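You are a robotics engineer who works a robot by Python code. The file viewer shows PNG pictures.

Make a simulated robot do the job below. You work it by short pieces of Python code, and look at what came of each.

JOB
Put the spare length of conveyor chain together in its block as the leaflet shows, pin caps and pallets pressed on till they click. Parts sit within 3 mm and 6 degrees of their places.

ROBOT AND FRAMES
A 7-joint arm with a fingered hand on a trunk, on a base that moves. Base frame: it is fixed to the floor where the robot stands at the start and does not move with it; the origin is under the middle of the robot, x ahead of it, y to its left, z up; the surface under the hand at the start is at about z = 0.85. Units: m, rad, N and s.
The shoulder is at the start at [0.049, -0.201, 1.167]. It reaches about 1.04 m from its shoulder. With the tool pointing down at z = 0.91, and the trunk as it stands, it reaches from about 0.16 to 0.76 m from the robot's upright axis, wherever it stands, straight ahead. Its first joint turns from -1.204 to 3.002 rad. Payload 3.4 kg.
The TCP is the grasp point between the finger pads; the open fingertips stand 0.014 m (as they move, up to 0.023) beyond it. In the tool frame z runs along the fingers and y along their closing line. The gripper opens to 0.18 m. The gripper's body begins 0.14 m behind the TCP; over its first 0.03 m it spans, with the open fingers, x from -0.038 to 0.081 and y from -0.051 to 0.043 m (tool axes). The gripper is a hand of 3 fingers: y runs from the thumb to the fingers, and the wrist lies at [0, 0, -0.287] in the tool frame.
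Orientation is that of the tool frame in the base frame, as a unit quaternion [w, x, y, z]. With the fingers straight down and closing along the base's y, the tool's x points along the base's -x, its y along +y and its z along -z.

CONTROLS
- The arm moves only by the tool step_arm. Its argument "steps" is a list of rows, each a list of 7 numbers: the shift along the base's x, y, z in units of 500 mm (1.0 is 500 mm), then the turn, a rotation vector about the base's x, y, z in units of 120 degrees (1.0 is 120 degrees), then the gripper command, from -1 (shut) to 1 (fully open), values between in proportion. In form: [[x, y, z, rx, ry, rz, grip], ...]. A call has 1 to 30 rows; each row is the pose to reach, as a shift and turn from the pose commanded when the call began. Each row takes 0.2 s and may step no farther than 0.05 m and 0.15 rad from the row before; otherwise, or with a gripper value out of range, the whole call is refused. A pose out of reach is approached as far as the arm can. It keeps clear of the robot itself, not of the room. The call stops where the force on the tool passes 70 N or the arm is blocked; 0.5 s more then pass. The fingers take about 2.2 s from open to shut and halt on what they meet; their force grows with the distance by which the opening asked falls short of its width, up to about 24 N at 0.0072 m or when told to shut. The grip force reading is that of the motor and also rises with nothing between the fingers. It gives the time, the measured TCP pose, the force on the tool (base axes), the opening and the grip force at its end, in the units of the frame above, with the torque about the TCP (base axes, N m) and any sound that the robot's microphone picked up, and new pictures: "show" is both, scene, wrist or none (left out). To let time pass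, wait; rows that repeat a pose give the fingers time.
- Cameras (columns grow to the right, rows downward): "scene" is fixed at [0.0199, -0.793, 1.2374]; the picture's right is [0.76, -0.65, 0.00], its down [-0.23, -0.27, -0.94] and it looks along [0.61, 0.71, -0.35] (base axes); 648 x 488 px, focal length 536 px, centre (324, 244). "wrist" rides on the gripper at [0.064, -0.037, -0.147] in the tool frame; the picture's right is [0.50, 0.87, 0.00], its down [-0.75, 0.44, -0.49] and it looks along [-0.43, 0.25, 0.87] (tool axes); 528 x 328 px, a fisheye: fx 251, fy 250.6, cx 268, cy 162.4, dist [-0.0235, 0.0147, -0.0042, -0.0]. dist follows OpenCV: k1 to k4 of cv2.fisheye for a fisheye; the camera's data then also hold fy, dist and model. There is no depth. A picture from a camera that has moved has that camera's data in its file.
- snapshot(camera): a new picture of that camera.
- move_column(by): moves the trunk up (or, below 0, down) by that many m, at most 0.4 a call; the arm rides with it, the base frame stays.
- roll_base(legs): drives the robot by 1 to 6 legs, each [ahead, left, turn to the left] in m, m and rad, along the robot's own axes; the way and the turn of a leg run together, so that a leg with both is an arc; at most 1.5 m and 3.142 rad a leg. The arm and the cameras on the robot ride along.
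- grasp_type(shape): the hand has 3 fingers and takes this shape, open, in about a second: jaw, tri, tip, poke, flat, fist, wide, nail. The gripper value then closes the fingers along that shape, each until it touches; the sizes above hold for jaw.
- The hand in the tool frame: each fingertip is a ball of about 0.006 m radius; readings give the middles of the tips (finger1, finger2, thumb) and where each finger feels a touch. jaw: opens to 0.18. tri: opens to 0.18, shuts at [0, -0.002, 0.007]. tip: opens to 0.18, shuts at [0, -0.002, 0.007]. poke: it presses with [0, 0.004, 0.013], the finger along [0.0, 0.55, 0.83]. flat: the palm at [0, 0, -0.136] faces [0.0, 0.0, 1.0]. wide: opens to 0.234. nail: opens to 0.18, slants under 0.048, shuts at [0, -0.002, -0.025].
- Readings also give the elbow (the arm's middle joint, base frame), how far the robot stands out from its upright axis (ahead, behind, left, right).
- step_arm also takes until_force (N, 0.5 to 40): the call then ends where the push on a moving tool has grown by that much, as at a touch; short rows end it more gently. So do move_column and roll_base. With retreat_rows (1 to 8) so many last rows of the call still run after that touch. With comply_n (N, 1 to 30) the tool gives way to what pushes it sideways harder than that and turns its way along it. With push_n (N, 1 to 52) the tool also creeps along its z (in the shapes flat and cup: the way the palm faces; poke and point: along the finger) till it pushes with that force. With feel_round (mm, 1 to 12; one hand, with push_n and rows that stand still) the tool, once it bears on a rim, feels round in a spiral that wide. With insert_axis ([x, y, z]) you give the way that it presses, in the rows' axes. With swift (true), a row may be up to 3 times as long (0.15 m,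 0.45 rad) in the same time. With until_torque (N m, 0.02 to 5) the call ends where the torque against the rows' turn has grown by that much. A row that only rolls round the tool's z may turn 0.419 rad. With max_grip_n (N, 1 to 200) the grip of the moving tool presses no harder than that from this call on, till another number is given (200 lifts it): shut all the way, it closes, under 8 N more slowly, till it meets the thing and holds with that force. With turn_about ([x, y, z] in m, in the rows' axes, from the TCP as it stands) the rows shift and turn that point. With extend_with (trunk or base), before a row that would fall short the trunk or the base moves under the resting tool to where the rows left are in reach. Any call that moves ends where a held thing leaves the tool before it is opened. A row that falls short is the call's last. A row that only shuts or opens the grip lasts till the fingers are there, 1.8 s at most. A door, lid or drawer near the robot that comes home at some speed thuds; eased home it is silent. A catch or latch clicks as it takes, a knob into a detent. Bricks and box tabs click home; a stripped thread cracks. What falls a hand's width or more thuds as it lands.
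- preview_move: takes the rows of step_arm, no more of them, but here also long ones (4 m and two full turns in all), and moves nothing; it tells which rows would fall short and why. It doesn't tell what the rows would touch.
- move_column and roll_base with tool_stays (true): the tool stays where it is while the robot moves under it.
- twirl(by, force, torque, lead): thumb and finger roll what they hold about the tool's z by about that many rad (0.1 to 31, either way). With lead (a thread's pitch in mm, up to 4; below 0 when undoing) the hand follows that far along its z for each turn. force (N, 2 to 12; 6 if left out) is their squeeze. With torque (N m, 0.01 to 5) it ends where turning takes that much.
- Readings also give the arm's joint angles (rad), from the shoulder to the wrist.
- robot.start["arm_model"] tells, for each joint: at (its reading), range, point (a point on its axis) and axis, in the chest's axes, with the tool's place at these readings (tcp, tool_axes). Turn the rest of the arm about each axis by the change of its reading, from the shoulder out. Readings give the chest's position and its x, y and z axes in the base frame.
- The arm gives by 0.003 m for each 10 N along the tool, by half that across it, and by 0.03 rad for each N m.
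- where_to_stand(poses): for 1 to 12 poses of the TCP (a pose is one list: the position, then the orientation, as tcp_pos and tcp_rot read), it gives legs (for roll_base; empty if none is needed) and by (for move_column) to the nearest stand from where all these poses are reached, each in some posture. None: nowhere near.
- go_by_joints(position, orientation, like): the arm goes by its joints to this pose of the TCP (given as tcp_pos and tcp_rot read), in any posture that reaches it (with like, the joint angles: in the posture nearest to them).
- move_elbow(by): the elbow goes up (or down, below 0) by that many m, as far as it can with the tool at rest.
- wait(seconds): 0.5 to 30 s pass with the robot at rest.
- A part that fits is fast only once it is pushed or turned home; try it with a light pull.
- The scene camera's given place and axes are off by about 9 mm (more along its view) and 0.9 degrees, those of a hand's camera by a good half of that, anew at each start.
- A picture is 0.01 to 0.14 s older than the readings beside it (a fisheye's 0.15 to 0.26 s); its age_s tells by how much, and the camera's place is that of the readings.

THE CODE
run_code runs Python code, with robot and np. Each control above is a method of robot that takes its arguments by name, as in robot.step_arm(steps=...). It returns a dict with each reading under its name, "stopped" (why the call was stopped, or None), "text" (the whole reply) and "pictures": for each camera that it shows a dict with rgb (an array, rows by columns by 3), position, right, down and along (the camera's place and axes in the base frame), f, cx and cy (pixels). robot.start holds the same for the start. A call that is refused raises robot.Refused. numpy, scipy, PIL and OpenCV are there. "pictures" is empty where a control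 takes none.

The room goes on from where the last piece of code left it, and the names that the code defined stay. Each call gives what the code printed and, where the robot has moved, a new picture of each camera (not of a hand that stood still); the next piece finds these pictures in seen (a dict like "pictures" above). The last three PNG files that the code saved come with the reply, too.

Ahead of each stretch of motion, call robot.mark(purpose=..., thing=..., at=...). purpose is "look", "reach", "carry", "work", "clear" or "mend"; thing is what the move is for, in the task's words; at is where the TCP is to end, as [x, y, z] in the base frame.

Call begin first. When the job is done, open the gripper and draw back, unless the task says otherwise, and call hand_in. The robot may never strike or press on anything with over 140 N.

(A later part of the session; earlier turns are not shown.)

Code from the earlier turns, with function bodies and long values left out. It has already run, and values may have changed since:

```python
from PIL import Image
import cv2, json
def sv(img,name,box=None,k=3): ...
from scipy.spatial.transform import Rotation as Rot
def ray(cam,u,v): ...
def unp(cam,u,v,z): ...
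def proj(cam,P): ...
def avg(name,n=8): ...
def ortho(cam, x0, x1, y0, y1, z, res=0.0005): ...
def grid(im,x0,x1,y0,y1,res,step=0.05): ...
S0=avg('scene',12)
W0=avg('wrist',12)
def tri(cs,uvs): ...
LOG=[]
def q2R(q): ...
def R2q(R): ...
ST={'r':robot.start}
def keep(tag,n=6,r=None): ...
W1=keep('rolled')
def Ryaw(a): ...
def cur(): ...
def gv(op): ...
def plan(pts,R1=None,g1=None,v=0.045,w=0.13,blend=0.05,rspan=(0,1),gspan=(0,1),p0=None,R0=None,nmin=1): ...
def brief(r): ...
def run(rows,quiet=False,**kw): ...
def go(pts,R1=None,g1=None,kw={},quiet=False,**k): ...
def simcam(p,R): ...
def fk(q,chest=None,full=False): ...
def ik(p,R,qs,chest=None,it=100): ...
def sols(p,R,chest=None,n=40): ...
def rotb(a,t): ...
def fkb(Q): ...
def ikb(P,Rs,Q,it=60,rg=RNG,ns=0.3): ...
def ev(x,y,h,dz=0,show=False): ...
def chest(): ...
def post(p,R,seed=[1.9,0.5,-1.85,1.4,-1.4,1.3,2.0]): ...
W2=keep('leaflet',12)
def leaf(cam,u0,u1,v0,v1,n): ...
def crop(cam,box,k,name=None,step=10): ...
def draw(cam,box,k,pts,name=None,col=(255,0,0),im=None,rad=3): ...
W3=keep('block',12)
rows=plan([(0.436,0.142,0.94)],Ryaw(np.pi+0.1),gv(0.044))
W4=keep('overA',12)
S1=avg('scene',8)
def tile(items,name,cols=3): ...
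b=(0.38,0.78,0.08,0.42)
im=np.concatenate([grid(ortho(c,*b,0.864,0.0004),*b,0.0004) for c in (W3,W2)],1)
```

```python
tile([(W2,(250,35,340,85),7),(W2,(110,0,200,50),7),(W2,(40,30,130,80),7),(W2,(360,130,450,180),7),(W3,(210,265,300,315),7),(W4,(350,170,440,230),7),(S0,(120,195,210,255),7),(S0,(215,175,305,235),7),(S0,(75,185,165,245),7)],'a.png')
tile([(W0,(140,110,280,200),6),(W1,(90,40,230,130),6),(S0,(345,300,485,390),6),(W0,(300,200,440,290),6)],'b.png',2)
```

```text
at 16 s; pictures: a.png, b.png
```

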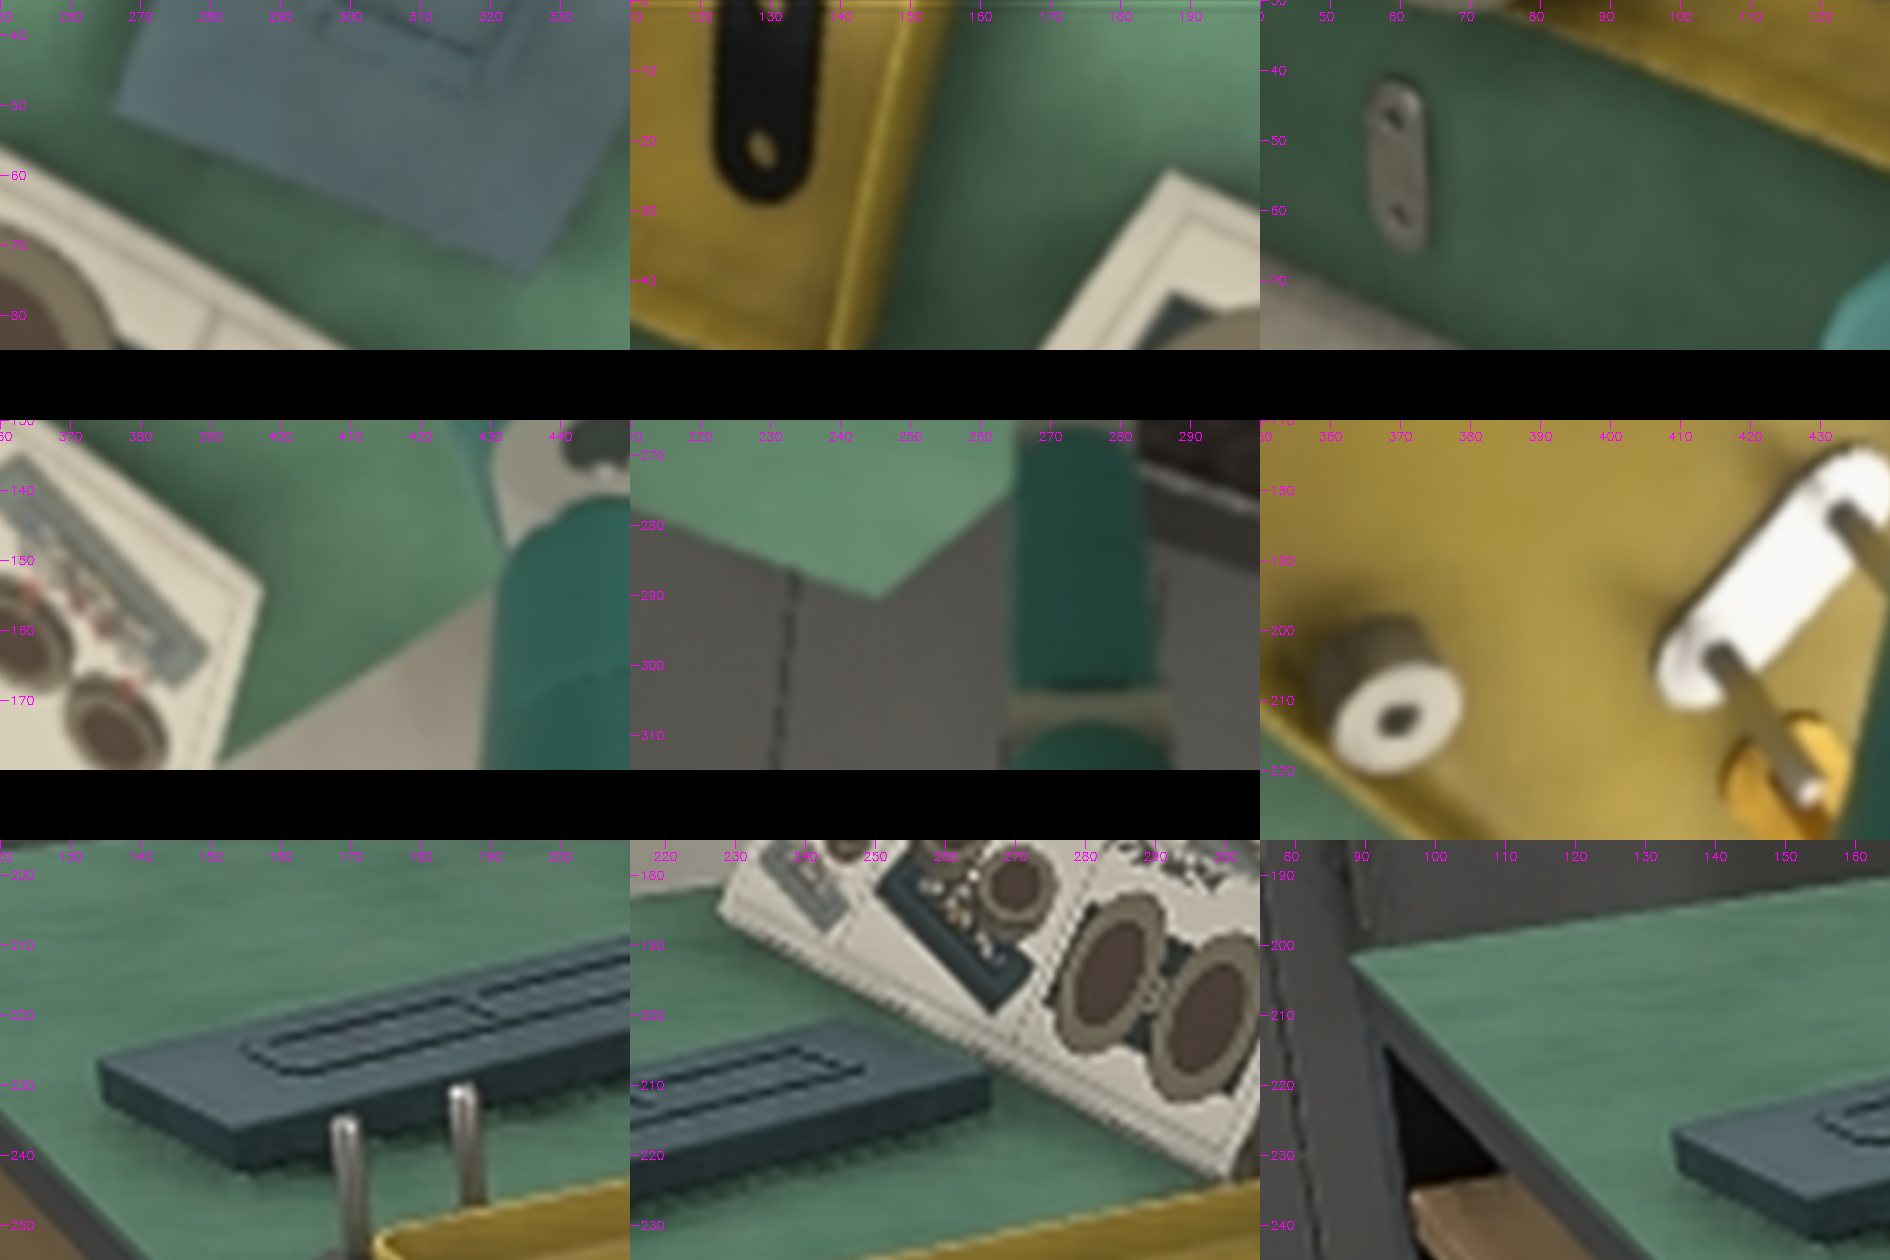

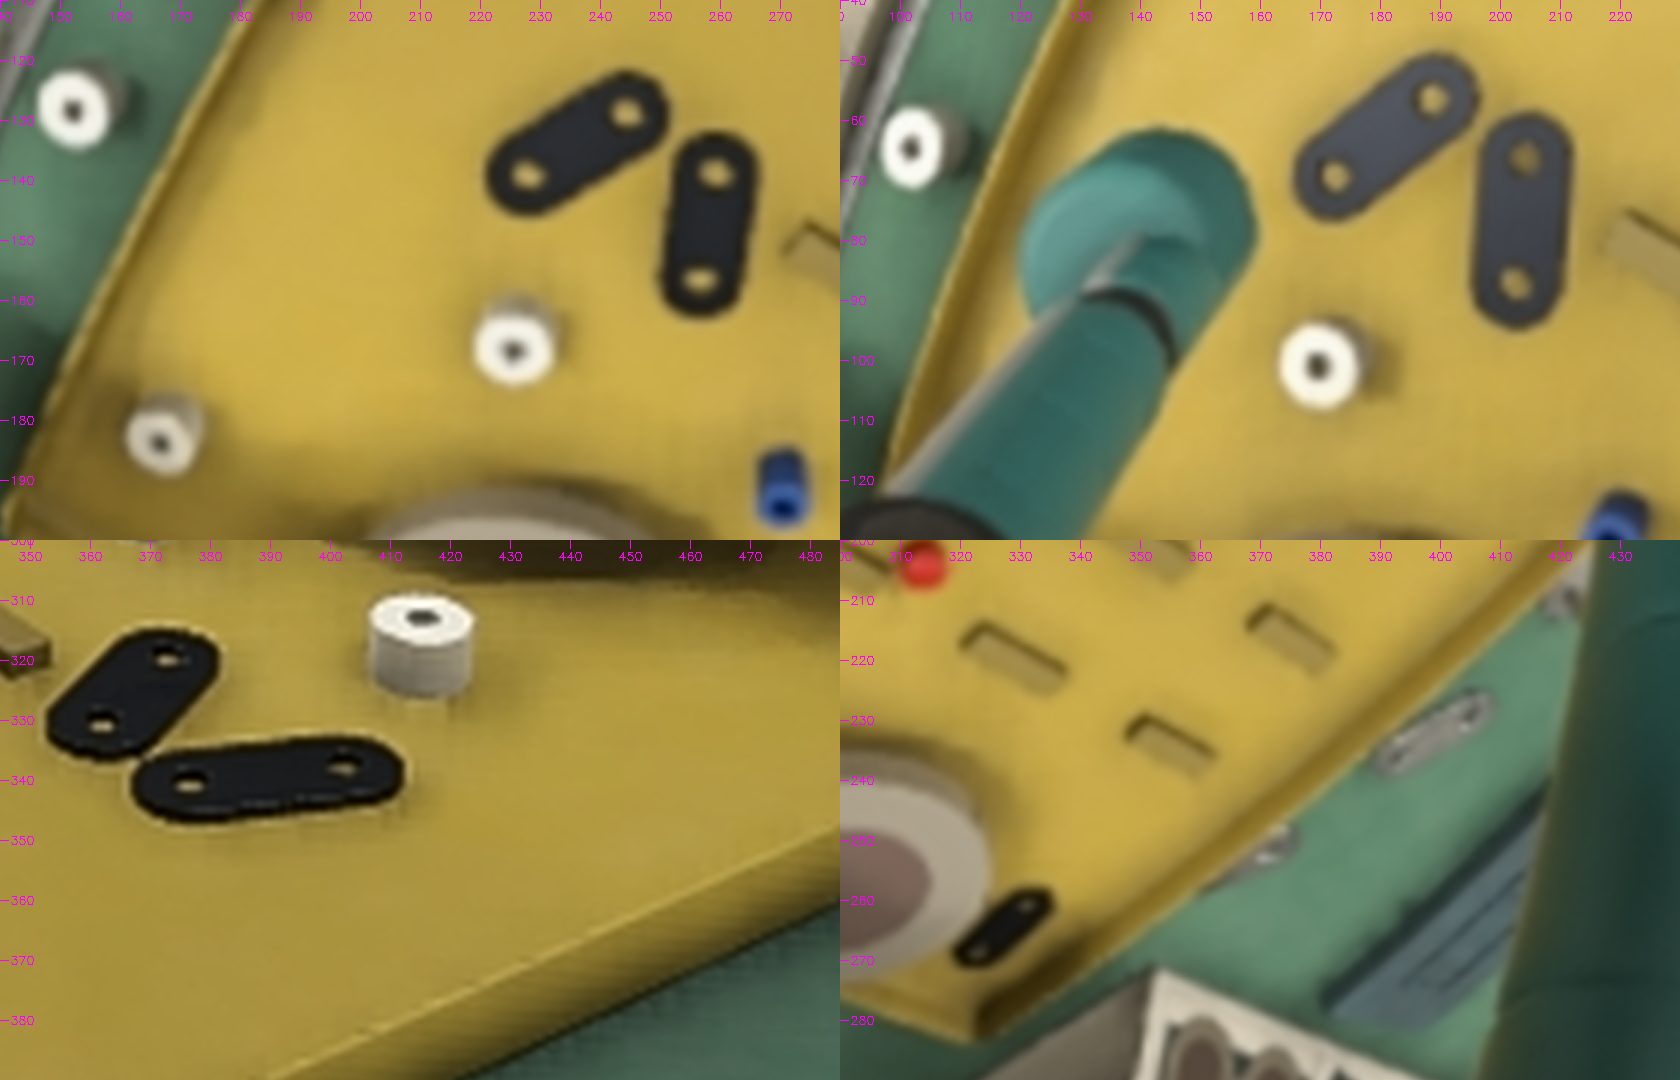

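```python
from scipy.optimize import least_squares
V={'S':S0,'W0':W0,'W1':W1,'W2':W2,'W3':W3,'W4':W4}
OBS={
'p1h1':{'W3':(340.3,44.4),'W4':(320.2,28.2),'W1':(391,189)},
'p1h2':{'W3':(321.9,18.8),'W4':(353.4,12.3),'W1':(377,197)},
'NR':{'W3':(375.8,140.5),'W4':(185.3,74.6),'S':(153.4,236.1)},
'NL':{'W3':(343.3,191.3),'W4':(113.5,39.8),'S':(133.5,226.6)},
'FR':{'W3':(157.3,48.8),'W2':(266,51),'S':(266.6,207.4)},
'FL':{'W2':(325.7,75.2),'S':(244.3,200.2),'W3':(140.3,115.3)},
'At1':{'S':(169.2,235.5),'W1':(427,158),'W4':(263,142.2)},
'At2':{'S':(186.1,230.8),'W1':(417.2,172.3),'W4':(284.2,105.8)},
'Bt1':{'S':(249.7,265.2),'W1':(333.8,112.3),'W4':(428.3,223),'W0':(370.2,182)},
'Bt2':{'S':(267,259.2),'W1':(322.8,131.7),'W0':(359.7,196.5)},
'Gt1':{'S':(260.1,278.8),'W1':(313.5,91.8),'W0':(355.3,166.8)},
'Gt2':{'S':(272.1,287),'W1':(294.3,77.7),'W0':(342.3,156.5)},
'R1':{'S':(208.3,276.1),'W1':(370.2,105.3),'W4':(369.8,212.6),'W0':(397.3,171)},
'R2':{'S':(415.3,313),'W1':(169.8,101),'W0':(225.6,168.3)},
'R4':{'S':(512,364.3),'W1':(101.8,64.6),'W0':(152.2,128.3)},
'R3':{'S':(509.8,316.6),'W0':(166.8,183.5)},
'k1a':{'S':(361.8,330.3),'W0':(259.4,138.6),'W1':(204.2,66.2)},
'k1b':{'S':(372.8,319.3),'W0':(256.8,156.4),'W1':(202.7,87.1)},
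'k2a':{'S':(376.7,340.4),'W0':(244.5,128.6),'W1':(188.8,56.5)},
'k2b':{'S':(402.3,337.3),'W0':(228,139),'W1':(172.6,69.2)},
'k4b':{'W2':(129,21.3),'W1':(295.3,237),'W0':(323.2,268.6)},
'LfR':{'W2':(187.3,24),'W0':(352.8,271.3),'W1':(331.5,243)},
'LfL':{'W2':(397.8,153.8),'S':(227.3,185)},
'Tc':{'W3':(245.5,290.6),'S':(87.8,202)},
}
SAMEZ=[['NR','NL','FR','FL'],['p1h1','p1h2'],['At1','At2'],['Bt1','Bt2'],['Gt1','Gt2'],['R1','R2','R3'],['k1a','k1b','k2a','k2b','k4b']]
def camR(c): 
    U,_,Vt=np.linalg.svd(np.stack([c['right'],c['down'],c['along']],1)); return U@Vt
def mk(c,p,R):
    d=dict(c); d.update(position=p,right=R[:,0],down=R[:,1],along=R[:,2]); return d
PTC=np.array([0.064,-0.037,-0.147]); 
RTC=np.mean([c['R'].T@camR(c) for c in LOG],0);U_,_s,V_=np.linalg.svd(RTC);RTC=U_@V_
def corr(c,m,n=None,src='cam'):
    if src=='cam': p,R=np.array(c['position']),camR(c)
    else: p,R=c['tcp']+c['R']@PTC,c['R']@RTC
    if n is not None: p=p+n[:3];R=Rot.from_rotvec(n[3:]).as_matrix()@R
    return mk(c,p+R@m[:3],R@Rot.from_rotvec(m[3:6]).as_matrix())
def BA(src='cam',sp=0.0007,sr=0.0015,verbose=True):
    names=list(OBS);wv=[k for k in V if k!='S']
    X0=[tri([V[k] for k in OBS[n]],list(OBS[n].values()))[0] for n in names]
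    def unpack(x):
        cs={'S':corr(V['S'],x[6:12])}
        for i,k in enumerate(wv): cs[k]=corr(V[k],x[:6],x[12+6*i:18+6*i],src)
        return cs,dict(zip(names,x[12+6*len(wv):].reshape(-1,3)))
    def f(x):
        cs,X=unpack(x);r=[x[:3]/0.003,x[3:6]/0.006,x[6:9]/0.006,x[9:12]/0.01]
        for i,k in enumerate(wv): r+=[x[12+6*i:15+6*i]/sp,x[15+6*i:18+6*i]/sr]
        for n in names:
            for k,uv in OBS[n].items(): r.append((proj(cs[k],X[n])-uv)/0.35)
        for g in SAMEZ:
            z=np.array([X[n][2] for n in g]);r.append((z-z.mean())/0.0002)
        return np.concatenate(r)
    x=np.r_[np.zeros(12+6*len(wv)),np.ravel(X0)]
    o=least_squares(f,x,loss='soft_l1',f_scale=1.5,x_scale=0.001);cs,X=unpack(o.x)
    sd=np.sqrt(np.diag(np.linalg.inv(o.jac.T@o.jac)))
    print(src,'cost',o.cost,'wrist',o.x[:6],'sd',sd[:6],'\n scene',o.x[6:12])
    if verbose:
        for i,k in enumerate(wv): print(k,o.x[12+6*i:18+6*i])
        for n in names: print(n,X[n],{k:tuple((proj(cs[k],X[n])-uv).round(1).tolist()) for k,uv in OBS[n].items()})
    return o.x,cs,X
x,CS,X=BA('tcp',verbose=False)
x,CS,X=BA('cam')
```

```text
tcp cost 35.441360349195826 wrist [-0.0043  0.0043 -0.0038  0.0061  0.0013  0.0042] sd [0.001  0.002  0.0024 0.0025 0.0024 0.0023] 
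 scene [ 0.0003  0.0002 -0.0066  0.0037 -0.0023 -0.0035]
cam cost 35.38598052560684 wrist [-0.0043  0.0039 -0.0019  0.0071  0.0008  0.0032] sd [0.001  0.0019 0.0022 0.0025 0.0024 0.0022] 
 scene [ 0.0015 -0.001  -0.0046  0.0028 -0.0027 -0.0039]
W0 [ 0.0002  0.0001 -0.0003  0.      0.0001  0.0005]
W1 [-0.0003  0.0001  0.0002  0.0009 -0.0001  0.0003]
W2 [-0.0007 -0.0003  0.0004 -0.001   0.0004  0.0004]
W3 [ 0.0006  0.0006  0.0007  0.0002 -0.0004 -0.0101]
W4 [ 0.0001 -0.0005 -0.0024 -0.0001 -0.0003  0.0006]
p1h1 [0.5295 0.1536 0.8512] {'W3': (0.0, 0.0), 'W4': (-0.1, -0.0), 'W1': (-0.5, -0.0)}
p1h2 [0.564  0.1384 0.8511] {'W3': (0.0, 0.1), 'W4': (0.0, 0.1), 'W1': (-0.1, 0.4)}
NR [0.4229 0.2315 0.8658] {'W3': (0.3, 0.3), 'W4': (0.1, -0.1), 'S': (0.2, 0.0)}
NL [0.4156 0.3193 0.8658] {'W3': (-0.3, 0.2), 'W4': (0.1, 0.3), 'S': (0.2, -0.2)}
FR [0.7204 0.2546 0.8658] {'W3': (-0.2, 0.1), 'W2': (-0.2, -0.1), 'S': (-0.3, 0.2)}
FL [0.7138 0.3439 0.8659] {'W2': (0.9, -0.1), 'S': (0.1, 0.1), 'W3': (-0.2, -0.5)}
At1 [0.4176 0.139  0.8938] {'S': (0.2, -0.1), 'W1': (0.0, -0.2), 'W4': (-0.0, -0.0)}
At2 [0.4547 0.1436 0.8938] {'S': (-0.1, 0.0), 'W1': (0.2, 0.0), 'W4': (0.1, -0.0)}
Bt1 [ 0.4516 -0.0923  0.8972] {'S': (-0.1, -0.0), 'W1': (-0.0, -0.1), 'W4': (-0.1, -0.1), 'W0': (-0.2, 0.1)}
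Bt2 [ 0.4892 -0.0885  0.8971] {'S': (0.1, -0.2), 'W1': (0.2, -0.2), 'W0': (-0.2, 0.1)}
Gt1 [ 0.4415 -0.1385  0.8915] {'S': (0.1, -0.1), 'W1': (-0.1, -0.0), 'W0': (0.3, -0.0)}
Gt2 [ 0.4379 -0.1762  0.8916] {'S': (-0.1, 0.0), 'W1': (0.2, 0.1), 'W0': (-0.5, -0.1)}
R1 [ 0.4074 -0.0296  0.868 ] {'S': (0.1, 0.3), 'W1': (0.0, 0.1), 'W4': (0.0, -0.1), 'W0': (0.2, -0.1)}
R2 [ 0.5776 -0.3437  0.868 ] {'S': (0.0, -0.1), 'W1': (-0.0, 0.0), 'W0': (0.1, -0.1)}
R4 [ 0.5727 -0.5075  0.8637] {'S': (0.3, -0.2), 'W1': (0.3, -0.0), 'W0': (0.2, -0.2)}
R3 [ 0.6756 -0.4393  0.8679] {'S': (-0.0, -0.2), 'W0': (-0.1, -0.2)}
k1a [ 0.4967 -0.3145  0.8552] {'S': (0.0, 0.1), 'W0': (0.0, 0.1), 'W1': (0.1, -0.0)}
k1b [ 0.5319 -0.301   0.8552] {'S': (-0.2, 0.1), 'W0': (-0.1, 0.1), 'W1': (-0.2, 0.0)}
k2a [ 0.493  -0.3477  0.8551] {'S': (-0.2, 0.1), 'W0': (-0.0, 0.3), 'W1': (-0.2, -0.1)}
k2b [ 0.5263 -0.3652  0.8552] {'S': (-0.1, 0.3), 'W0': (0.0, 0.2), 'W1': (-0.1, 0.0)}
k4b [0.7542 0.0335 0.8551] {'W2': (-0.2, -0.1), 'W1': (-0.0, 0.4), 'W0': (0.4, 0.1)}
LfR [0.7325 0.1334 0.8511] {'W2': (-0.1, 0.2), 'W0': (0.0, -0.3), 'W1': (0.3, -0.1)}
LfL [0.7872 0.5545 0.8532] {'W2': (0.0, -0.0), 'S': (0.0, -0.0)}
Tc [0.42   0.6481 0.8484] {'W3': (-0.0, -0.3), 'S': (-0.2, -0.2)}
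at 16 s; pictures: none, as the robot has not moved
```

```python
M=x[:6].copy(); MS=x[6:12].copy()
print(np.abs(seen['wrist']['rgb'].astype(float)-W4['f32']).mean(), seen['wrist']['position'],W4['position'],robot.snapshot(camera='wrist')['taken'])
def look(tag,n=10):
    c=keep(tag,n); c['id']=len(LOG)-1; return corr(c,M)
def hold(rows,n=2): return rows+[list(rows[-1]) for _ in range(n)]
r=robot.grasp_type(shape='tip'); ST['r']=r; ST['g']=1.0; brief(r)
rows=plan([(0.4176,0.139,0.917)],Ryaw(2.74),gv(0.022),nmin=10)
r=run(hold(rows))
C=look('A_pre'); sv(C['rgb'],'a.png',None,3)
print(C['R'].T@(LOG[-1]['position']-C['tcp']))
```

```text
3.04398372860185 [0.4976 0.1856 1.0909] [0.4976 0.1856 1.0909] 
{'time': 17.1, 'stopped': None, 'tcp_pos': [0.4361, 0.1428, 0.9421], 'tcp_rot': [-0.003, 0.999, 0.047, -0.001], 'ft_force': [-0.3, 0.5, 0.8], 'ft_torque': [-0.01, 0.01, -0.01], 'opening': 0.1785, 'finger_force': 0.1}
   fingertips: [[0.0832, 0.048, 0.0067], [-0.084, 0.0481, 0.007], [-0.0003, -0.0935, 0.0081]]
   joint angles: [1.916, 0.503, -1.651, 2.087, -1.363, 1.499, -0.098]
{'time': 20.1, 'stopped': None, 'tcp_pos': [0.4179, 0.1385, 0.9168], 'tcp_rot': [0.002, 0.98, -0.199, 0.001], 'ft_force': [-0.3, 0.0, -0.5], 'ft_torque': [0.02, -0.05, 0.04], 'opening': 0.0181, 'finger_force': 0.1}
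   mean force: [0.13, 0.04, -0.27]
   fingertips: [[0.0118, 0.006, 0.0069], [-0.0122, 0.0072, 0.0078], [-0.0001, -0.0149, 0.0074]]
   joint angles: [1.908, 0.496, -1.702, 2.15, -1.405, 1.45, 0.456]
   joints allow a turn about the tool's z of: [2.618, -3.316]
[ 0.0646 -0.0369 -0.1468]
at 20 s; pictures: scene, wrist, a.png
```

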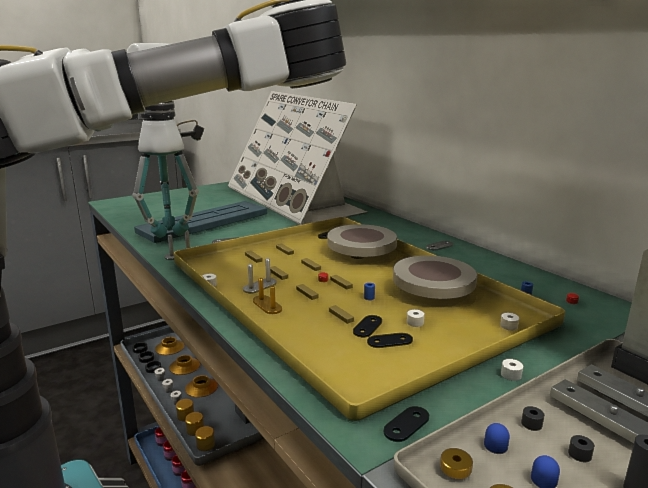

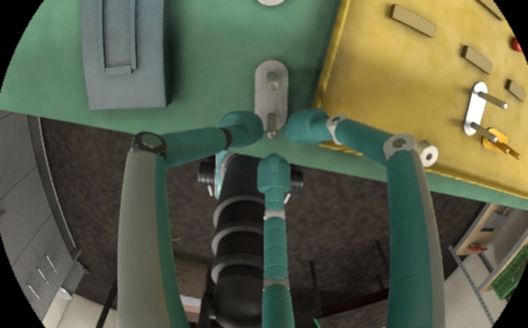

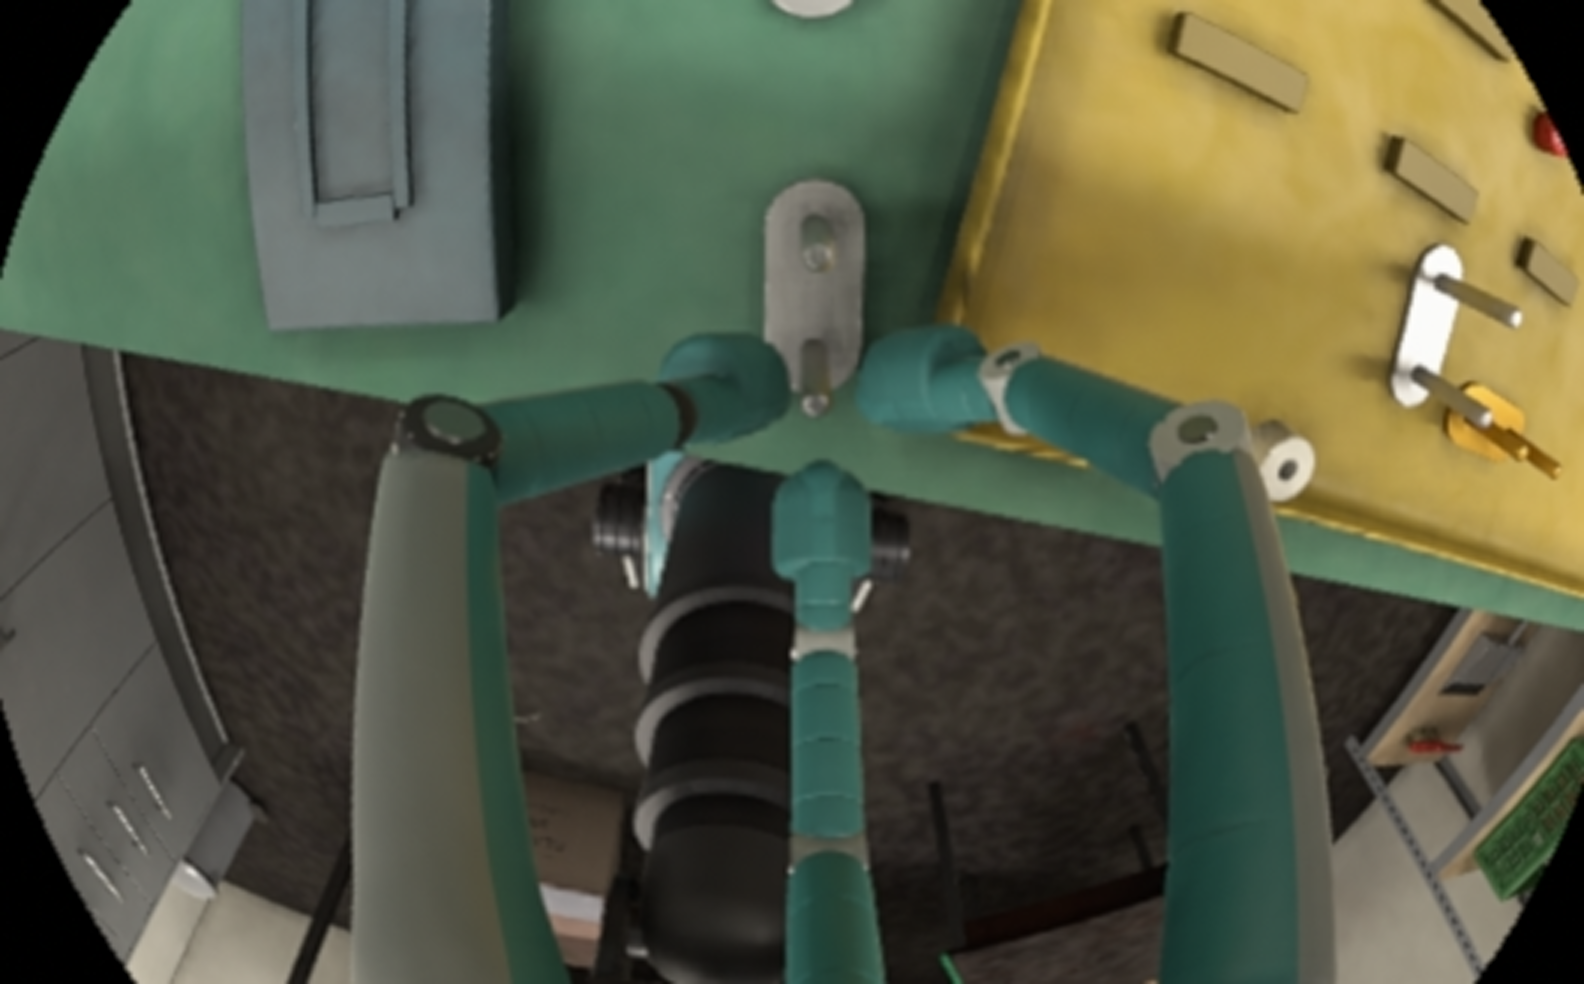

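```python
W5=LOG[-1]
im=draw(C,(215,50,335,190),8,[X['At1'],X['At2']])
draw(C,(215,50,335,190),8,C['tcp']+C['tips']@C['R'].T,im=im,col=(255,255,0))
draw(C,(215,50,335,190),8,[C['tcp']+C['R'][:,2]*d for d in (0.007,0.023)],'a.png',im=im,col=(0,0,255))
tile([(W5,(75,50,185,120),8),(W5,(410,70,528,175),7),(avg('scene'),(125,140,215,270),7)],'b.png',3)
```

```text
at 20 s; pictures: a.png
```

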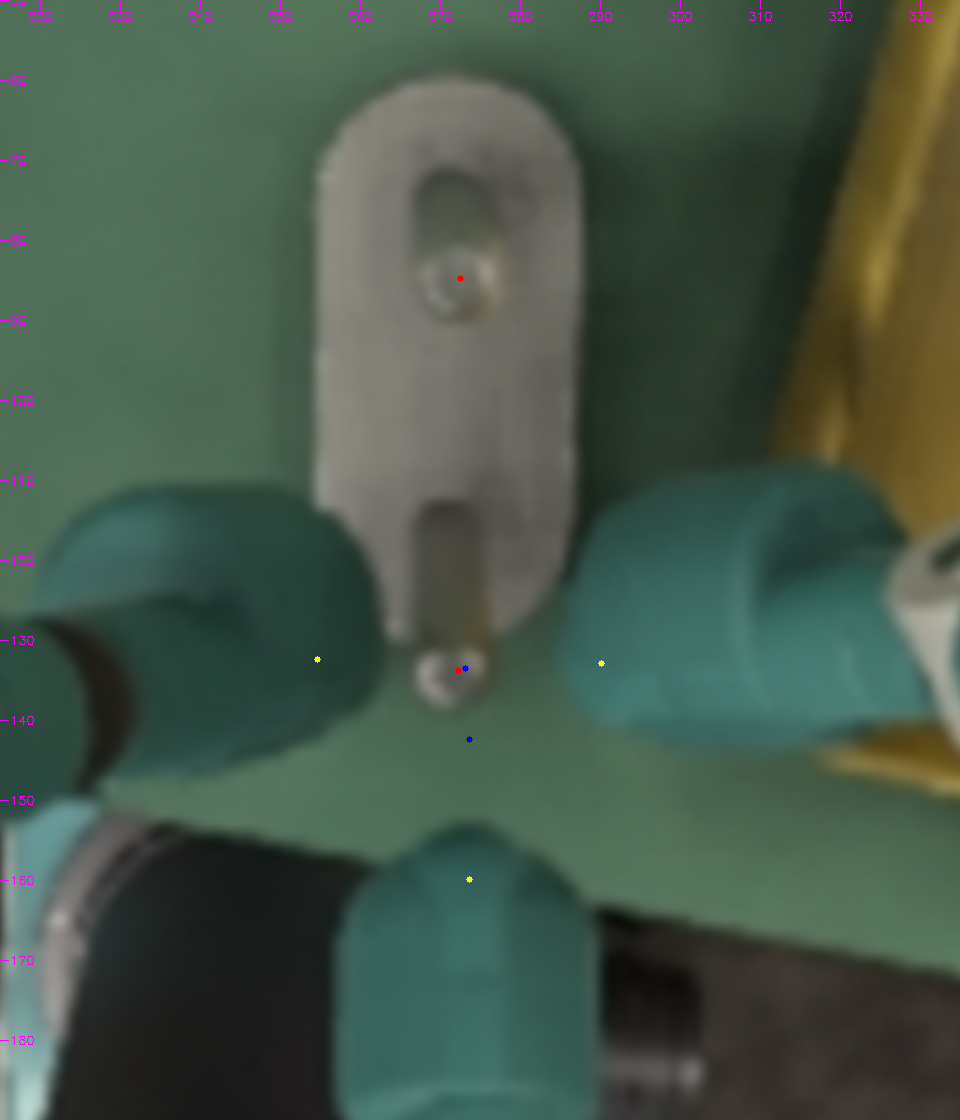

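```python
def toolpose(C):
    # tool pose that goes with the camera's reading
    c=LOG[C['id']]; R=camR(c)@RTC.T; return np.array(c['position'])-R@PTC,R
pA=unp(C,271.3,134.4,0.8938); p,R=toolpose(C); print(pA,p,C['tcp'])
d=pA-(p+R[:,2]*0.023); d[2]=0; print(d)
p0,_=cur(); tgt=p0+d; tgt[2]=0.888
r=go([p0+d+[0,0,-0.01],tgt],v=0.012,kw=dict(until_force=4))
if not r['stopped']:
    r=run([[0,0,0,0,0,0,-1]],max_grip_n=16)
    C=look('A_grip'); crop(C,(200,50,350,190),7,'a.png')
```

```text
[0.417  0.1397 0.8938] [0.4181 0.1381 0.9167] [0.4179 0.1385 0.9168]
[-0.001   0.0017  0.    ]
{'time': 21.8, 'stopped': None, 'tcp_pos': [0.4169, 0.1393, 0.8878], 'tcp_rot': [0.002, 0.98, -0.199, 0.001], 'ft_force': [-0.2, 0.5, -0.3], 'ft_torque': [-0.01, 0.03, -0.03], 'opening': 0.0198, 'finger_force': 0.1}
   fingertips: [[0.0151, 0.0093, 0.0069], [-0.014, 0.0077, 0.0085], [0.0006, -0.0173, 0.0081]]
   joint angles: [1.866, 0.483, -1.749, 2.154, -1.471, 1.41, 0.473]
   joints allow a turn about the tool's z of: [2.967, -3.316]
{'time': 23.3, 'stopped': None, 'tcp_pos': [0.4168, 0.139, 0.8875], 'tcp_rot': [0.002, 0.98, -0.199, 0.0], 'ft_force': [0.4, 0.6, -0.5], 'ft_torque': [0.01, 0.04, 0.01], 'opening': 0.0023, 'finger_force': 10.8}
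   mean force: [0.07, -0.1, 0.28]
   fingertips: [[0.0074, 0.0051, 0.0068], [-0.0063, 0.0046, 0.0077], [-0.0001, -0.0054, 0.0068]]
   touch: [[0.0043, 0.0032, 0.0073], [-0.0045, 0.0036, 0.0067], [-0.0004, -0.0019, 0.0073]]
   joint angles: [1.866, 0.483, -1.751, 2.154, -1.471, 1.41, 0.473]
   joints allow a turn about the tool's z of: [2.967, -3.316]
at 23 s; pictures: scene, wrist, a.png
```

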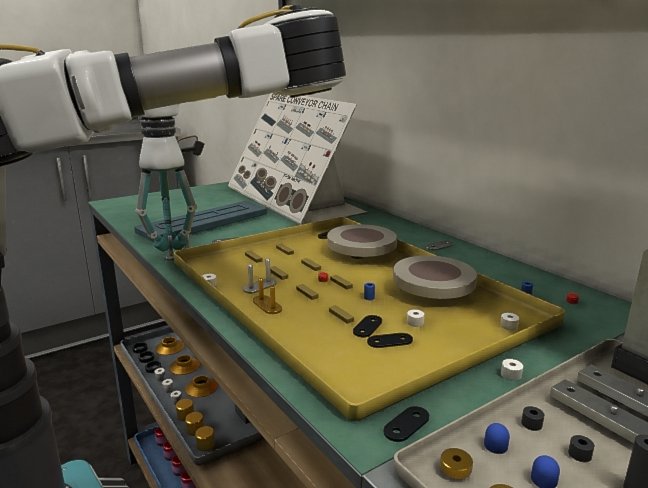

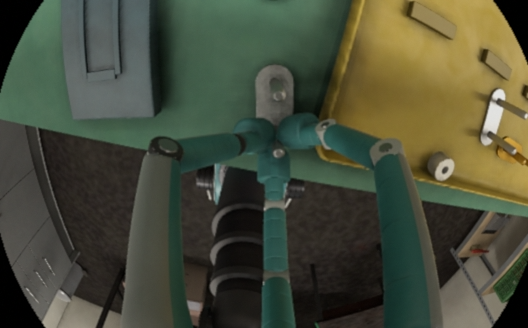

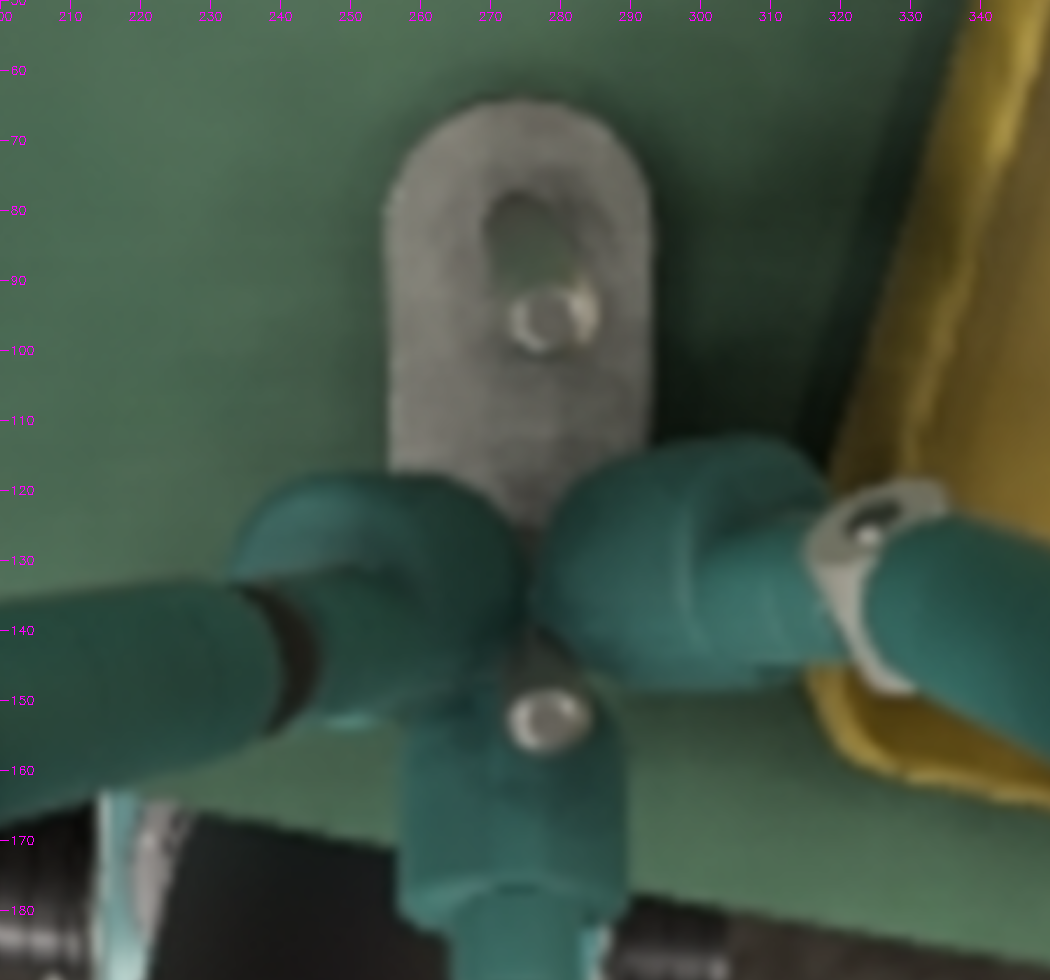

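```python
W6=LOG[-1]
tile([(W5,(75,50,185,120),8),(W5,(410,70,528,175),7),(W6,(55,55,175,130),7),(W6,(410,80,528,185),7)],'b.png',2)
def orthoF(cam,o,ang,a0,a1,b0,b1,z,res):
    # columns: along the axis (a), rows: b downward = to the right of the axis
    A,B=np.meshgrid(np.arange(a0,a1,res),np.arange(b1,b0,-res))
    ea=np.array([np.cos(ang),np.sin(ang),0]);eb=np.array([-np.sin(ang),np.cos(ang),0])
    uv=proj(cam,np.array([o[0],o[1],z])+A[...,None]*ea+B[...,None]*eb).astype(np.float32)
    im=cv2.remap(cam['rgb'],uv[...,0],uv[...,1],cv2.INTER_CUBIC)
    for a in np.arange(np.ceil(a0*100)/100,a1,0.01):
        c=int(round((a-a0)/res));cv2.line(im,(c,0),(c,8),(255,0,255),1);cv2.putText(im,'%d'%round(a*1000),(c-12,20),0,0.4,(255,0,255),1)
    for b_ in np.arange(np.ceil(b0*100)/100,b1,0.01):
        c=int(round((b1-b_)/res));cv2.line(im,(0,c),(8,c),(255,0,255),1);cv2.putText(im,'%d'%round(b_*1000),(10,c+4),0,0.4,(255,0,255),1)
    return im
BO=np.array([0.5682,0.2873]);BANG=np.radians(4.58)
im=np.concatenate([orthoF(c,BO,BANG,-0.16,0.16,-0.05,0.05,0.8668,0.0002) for c in (CS['W3'],corr(W5,M))],0)
Image.fromarray(im).save('a.png')
```

```text
at 23 s; pictures: b.png, a.png
```

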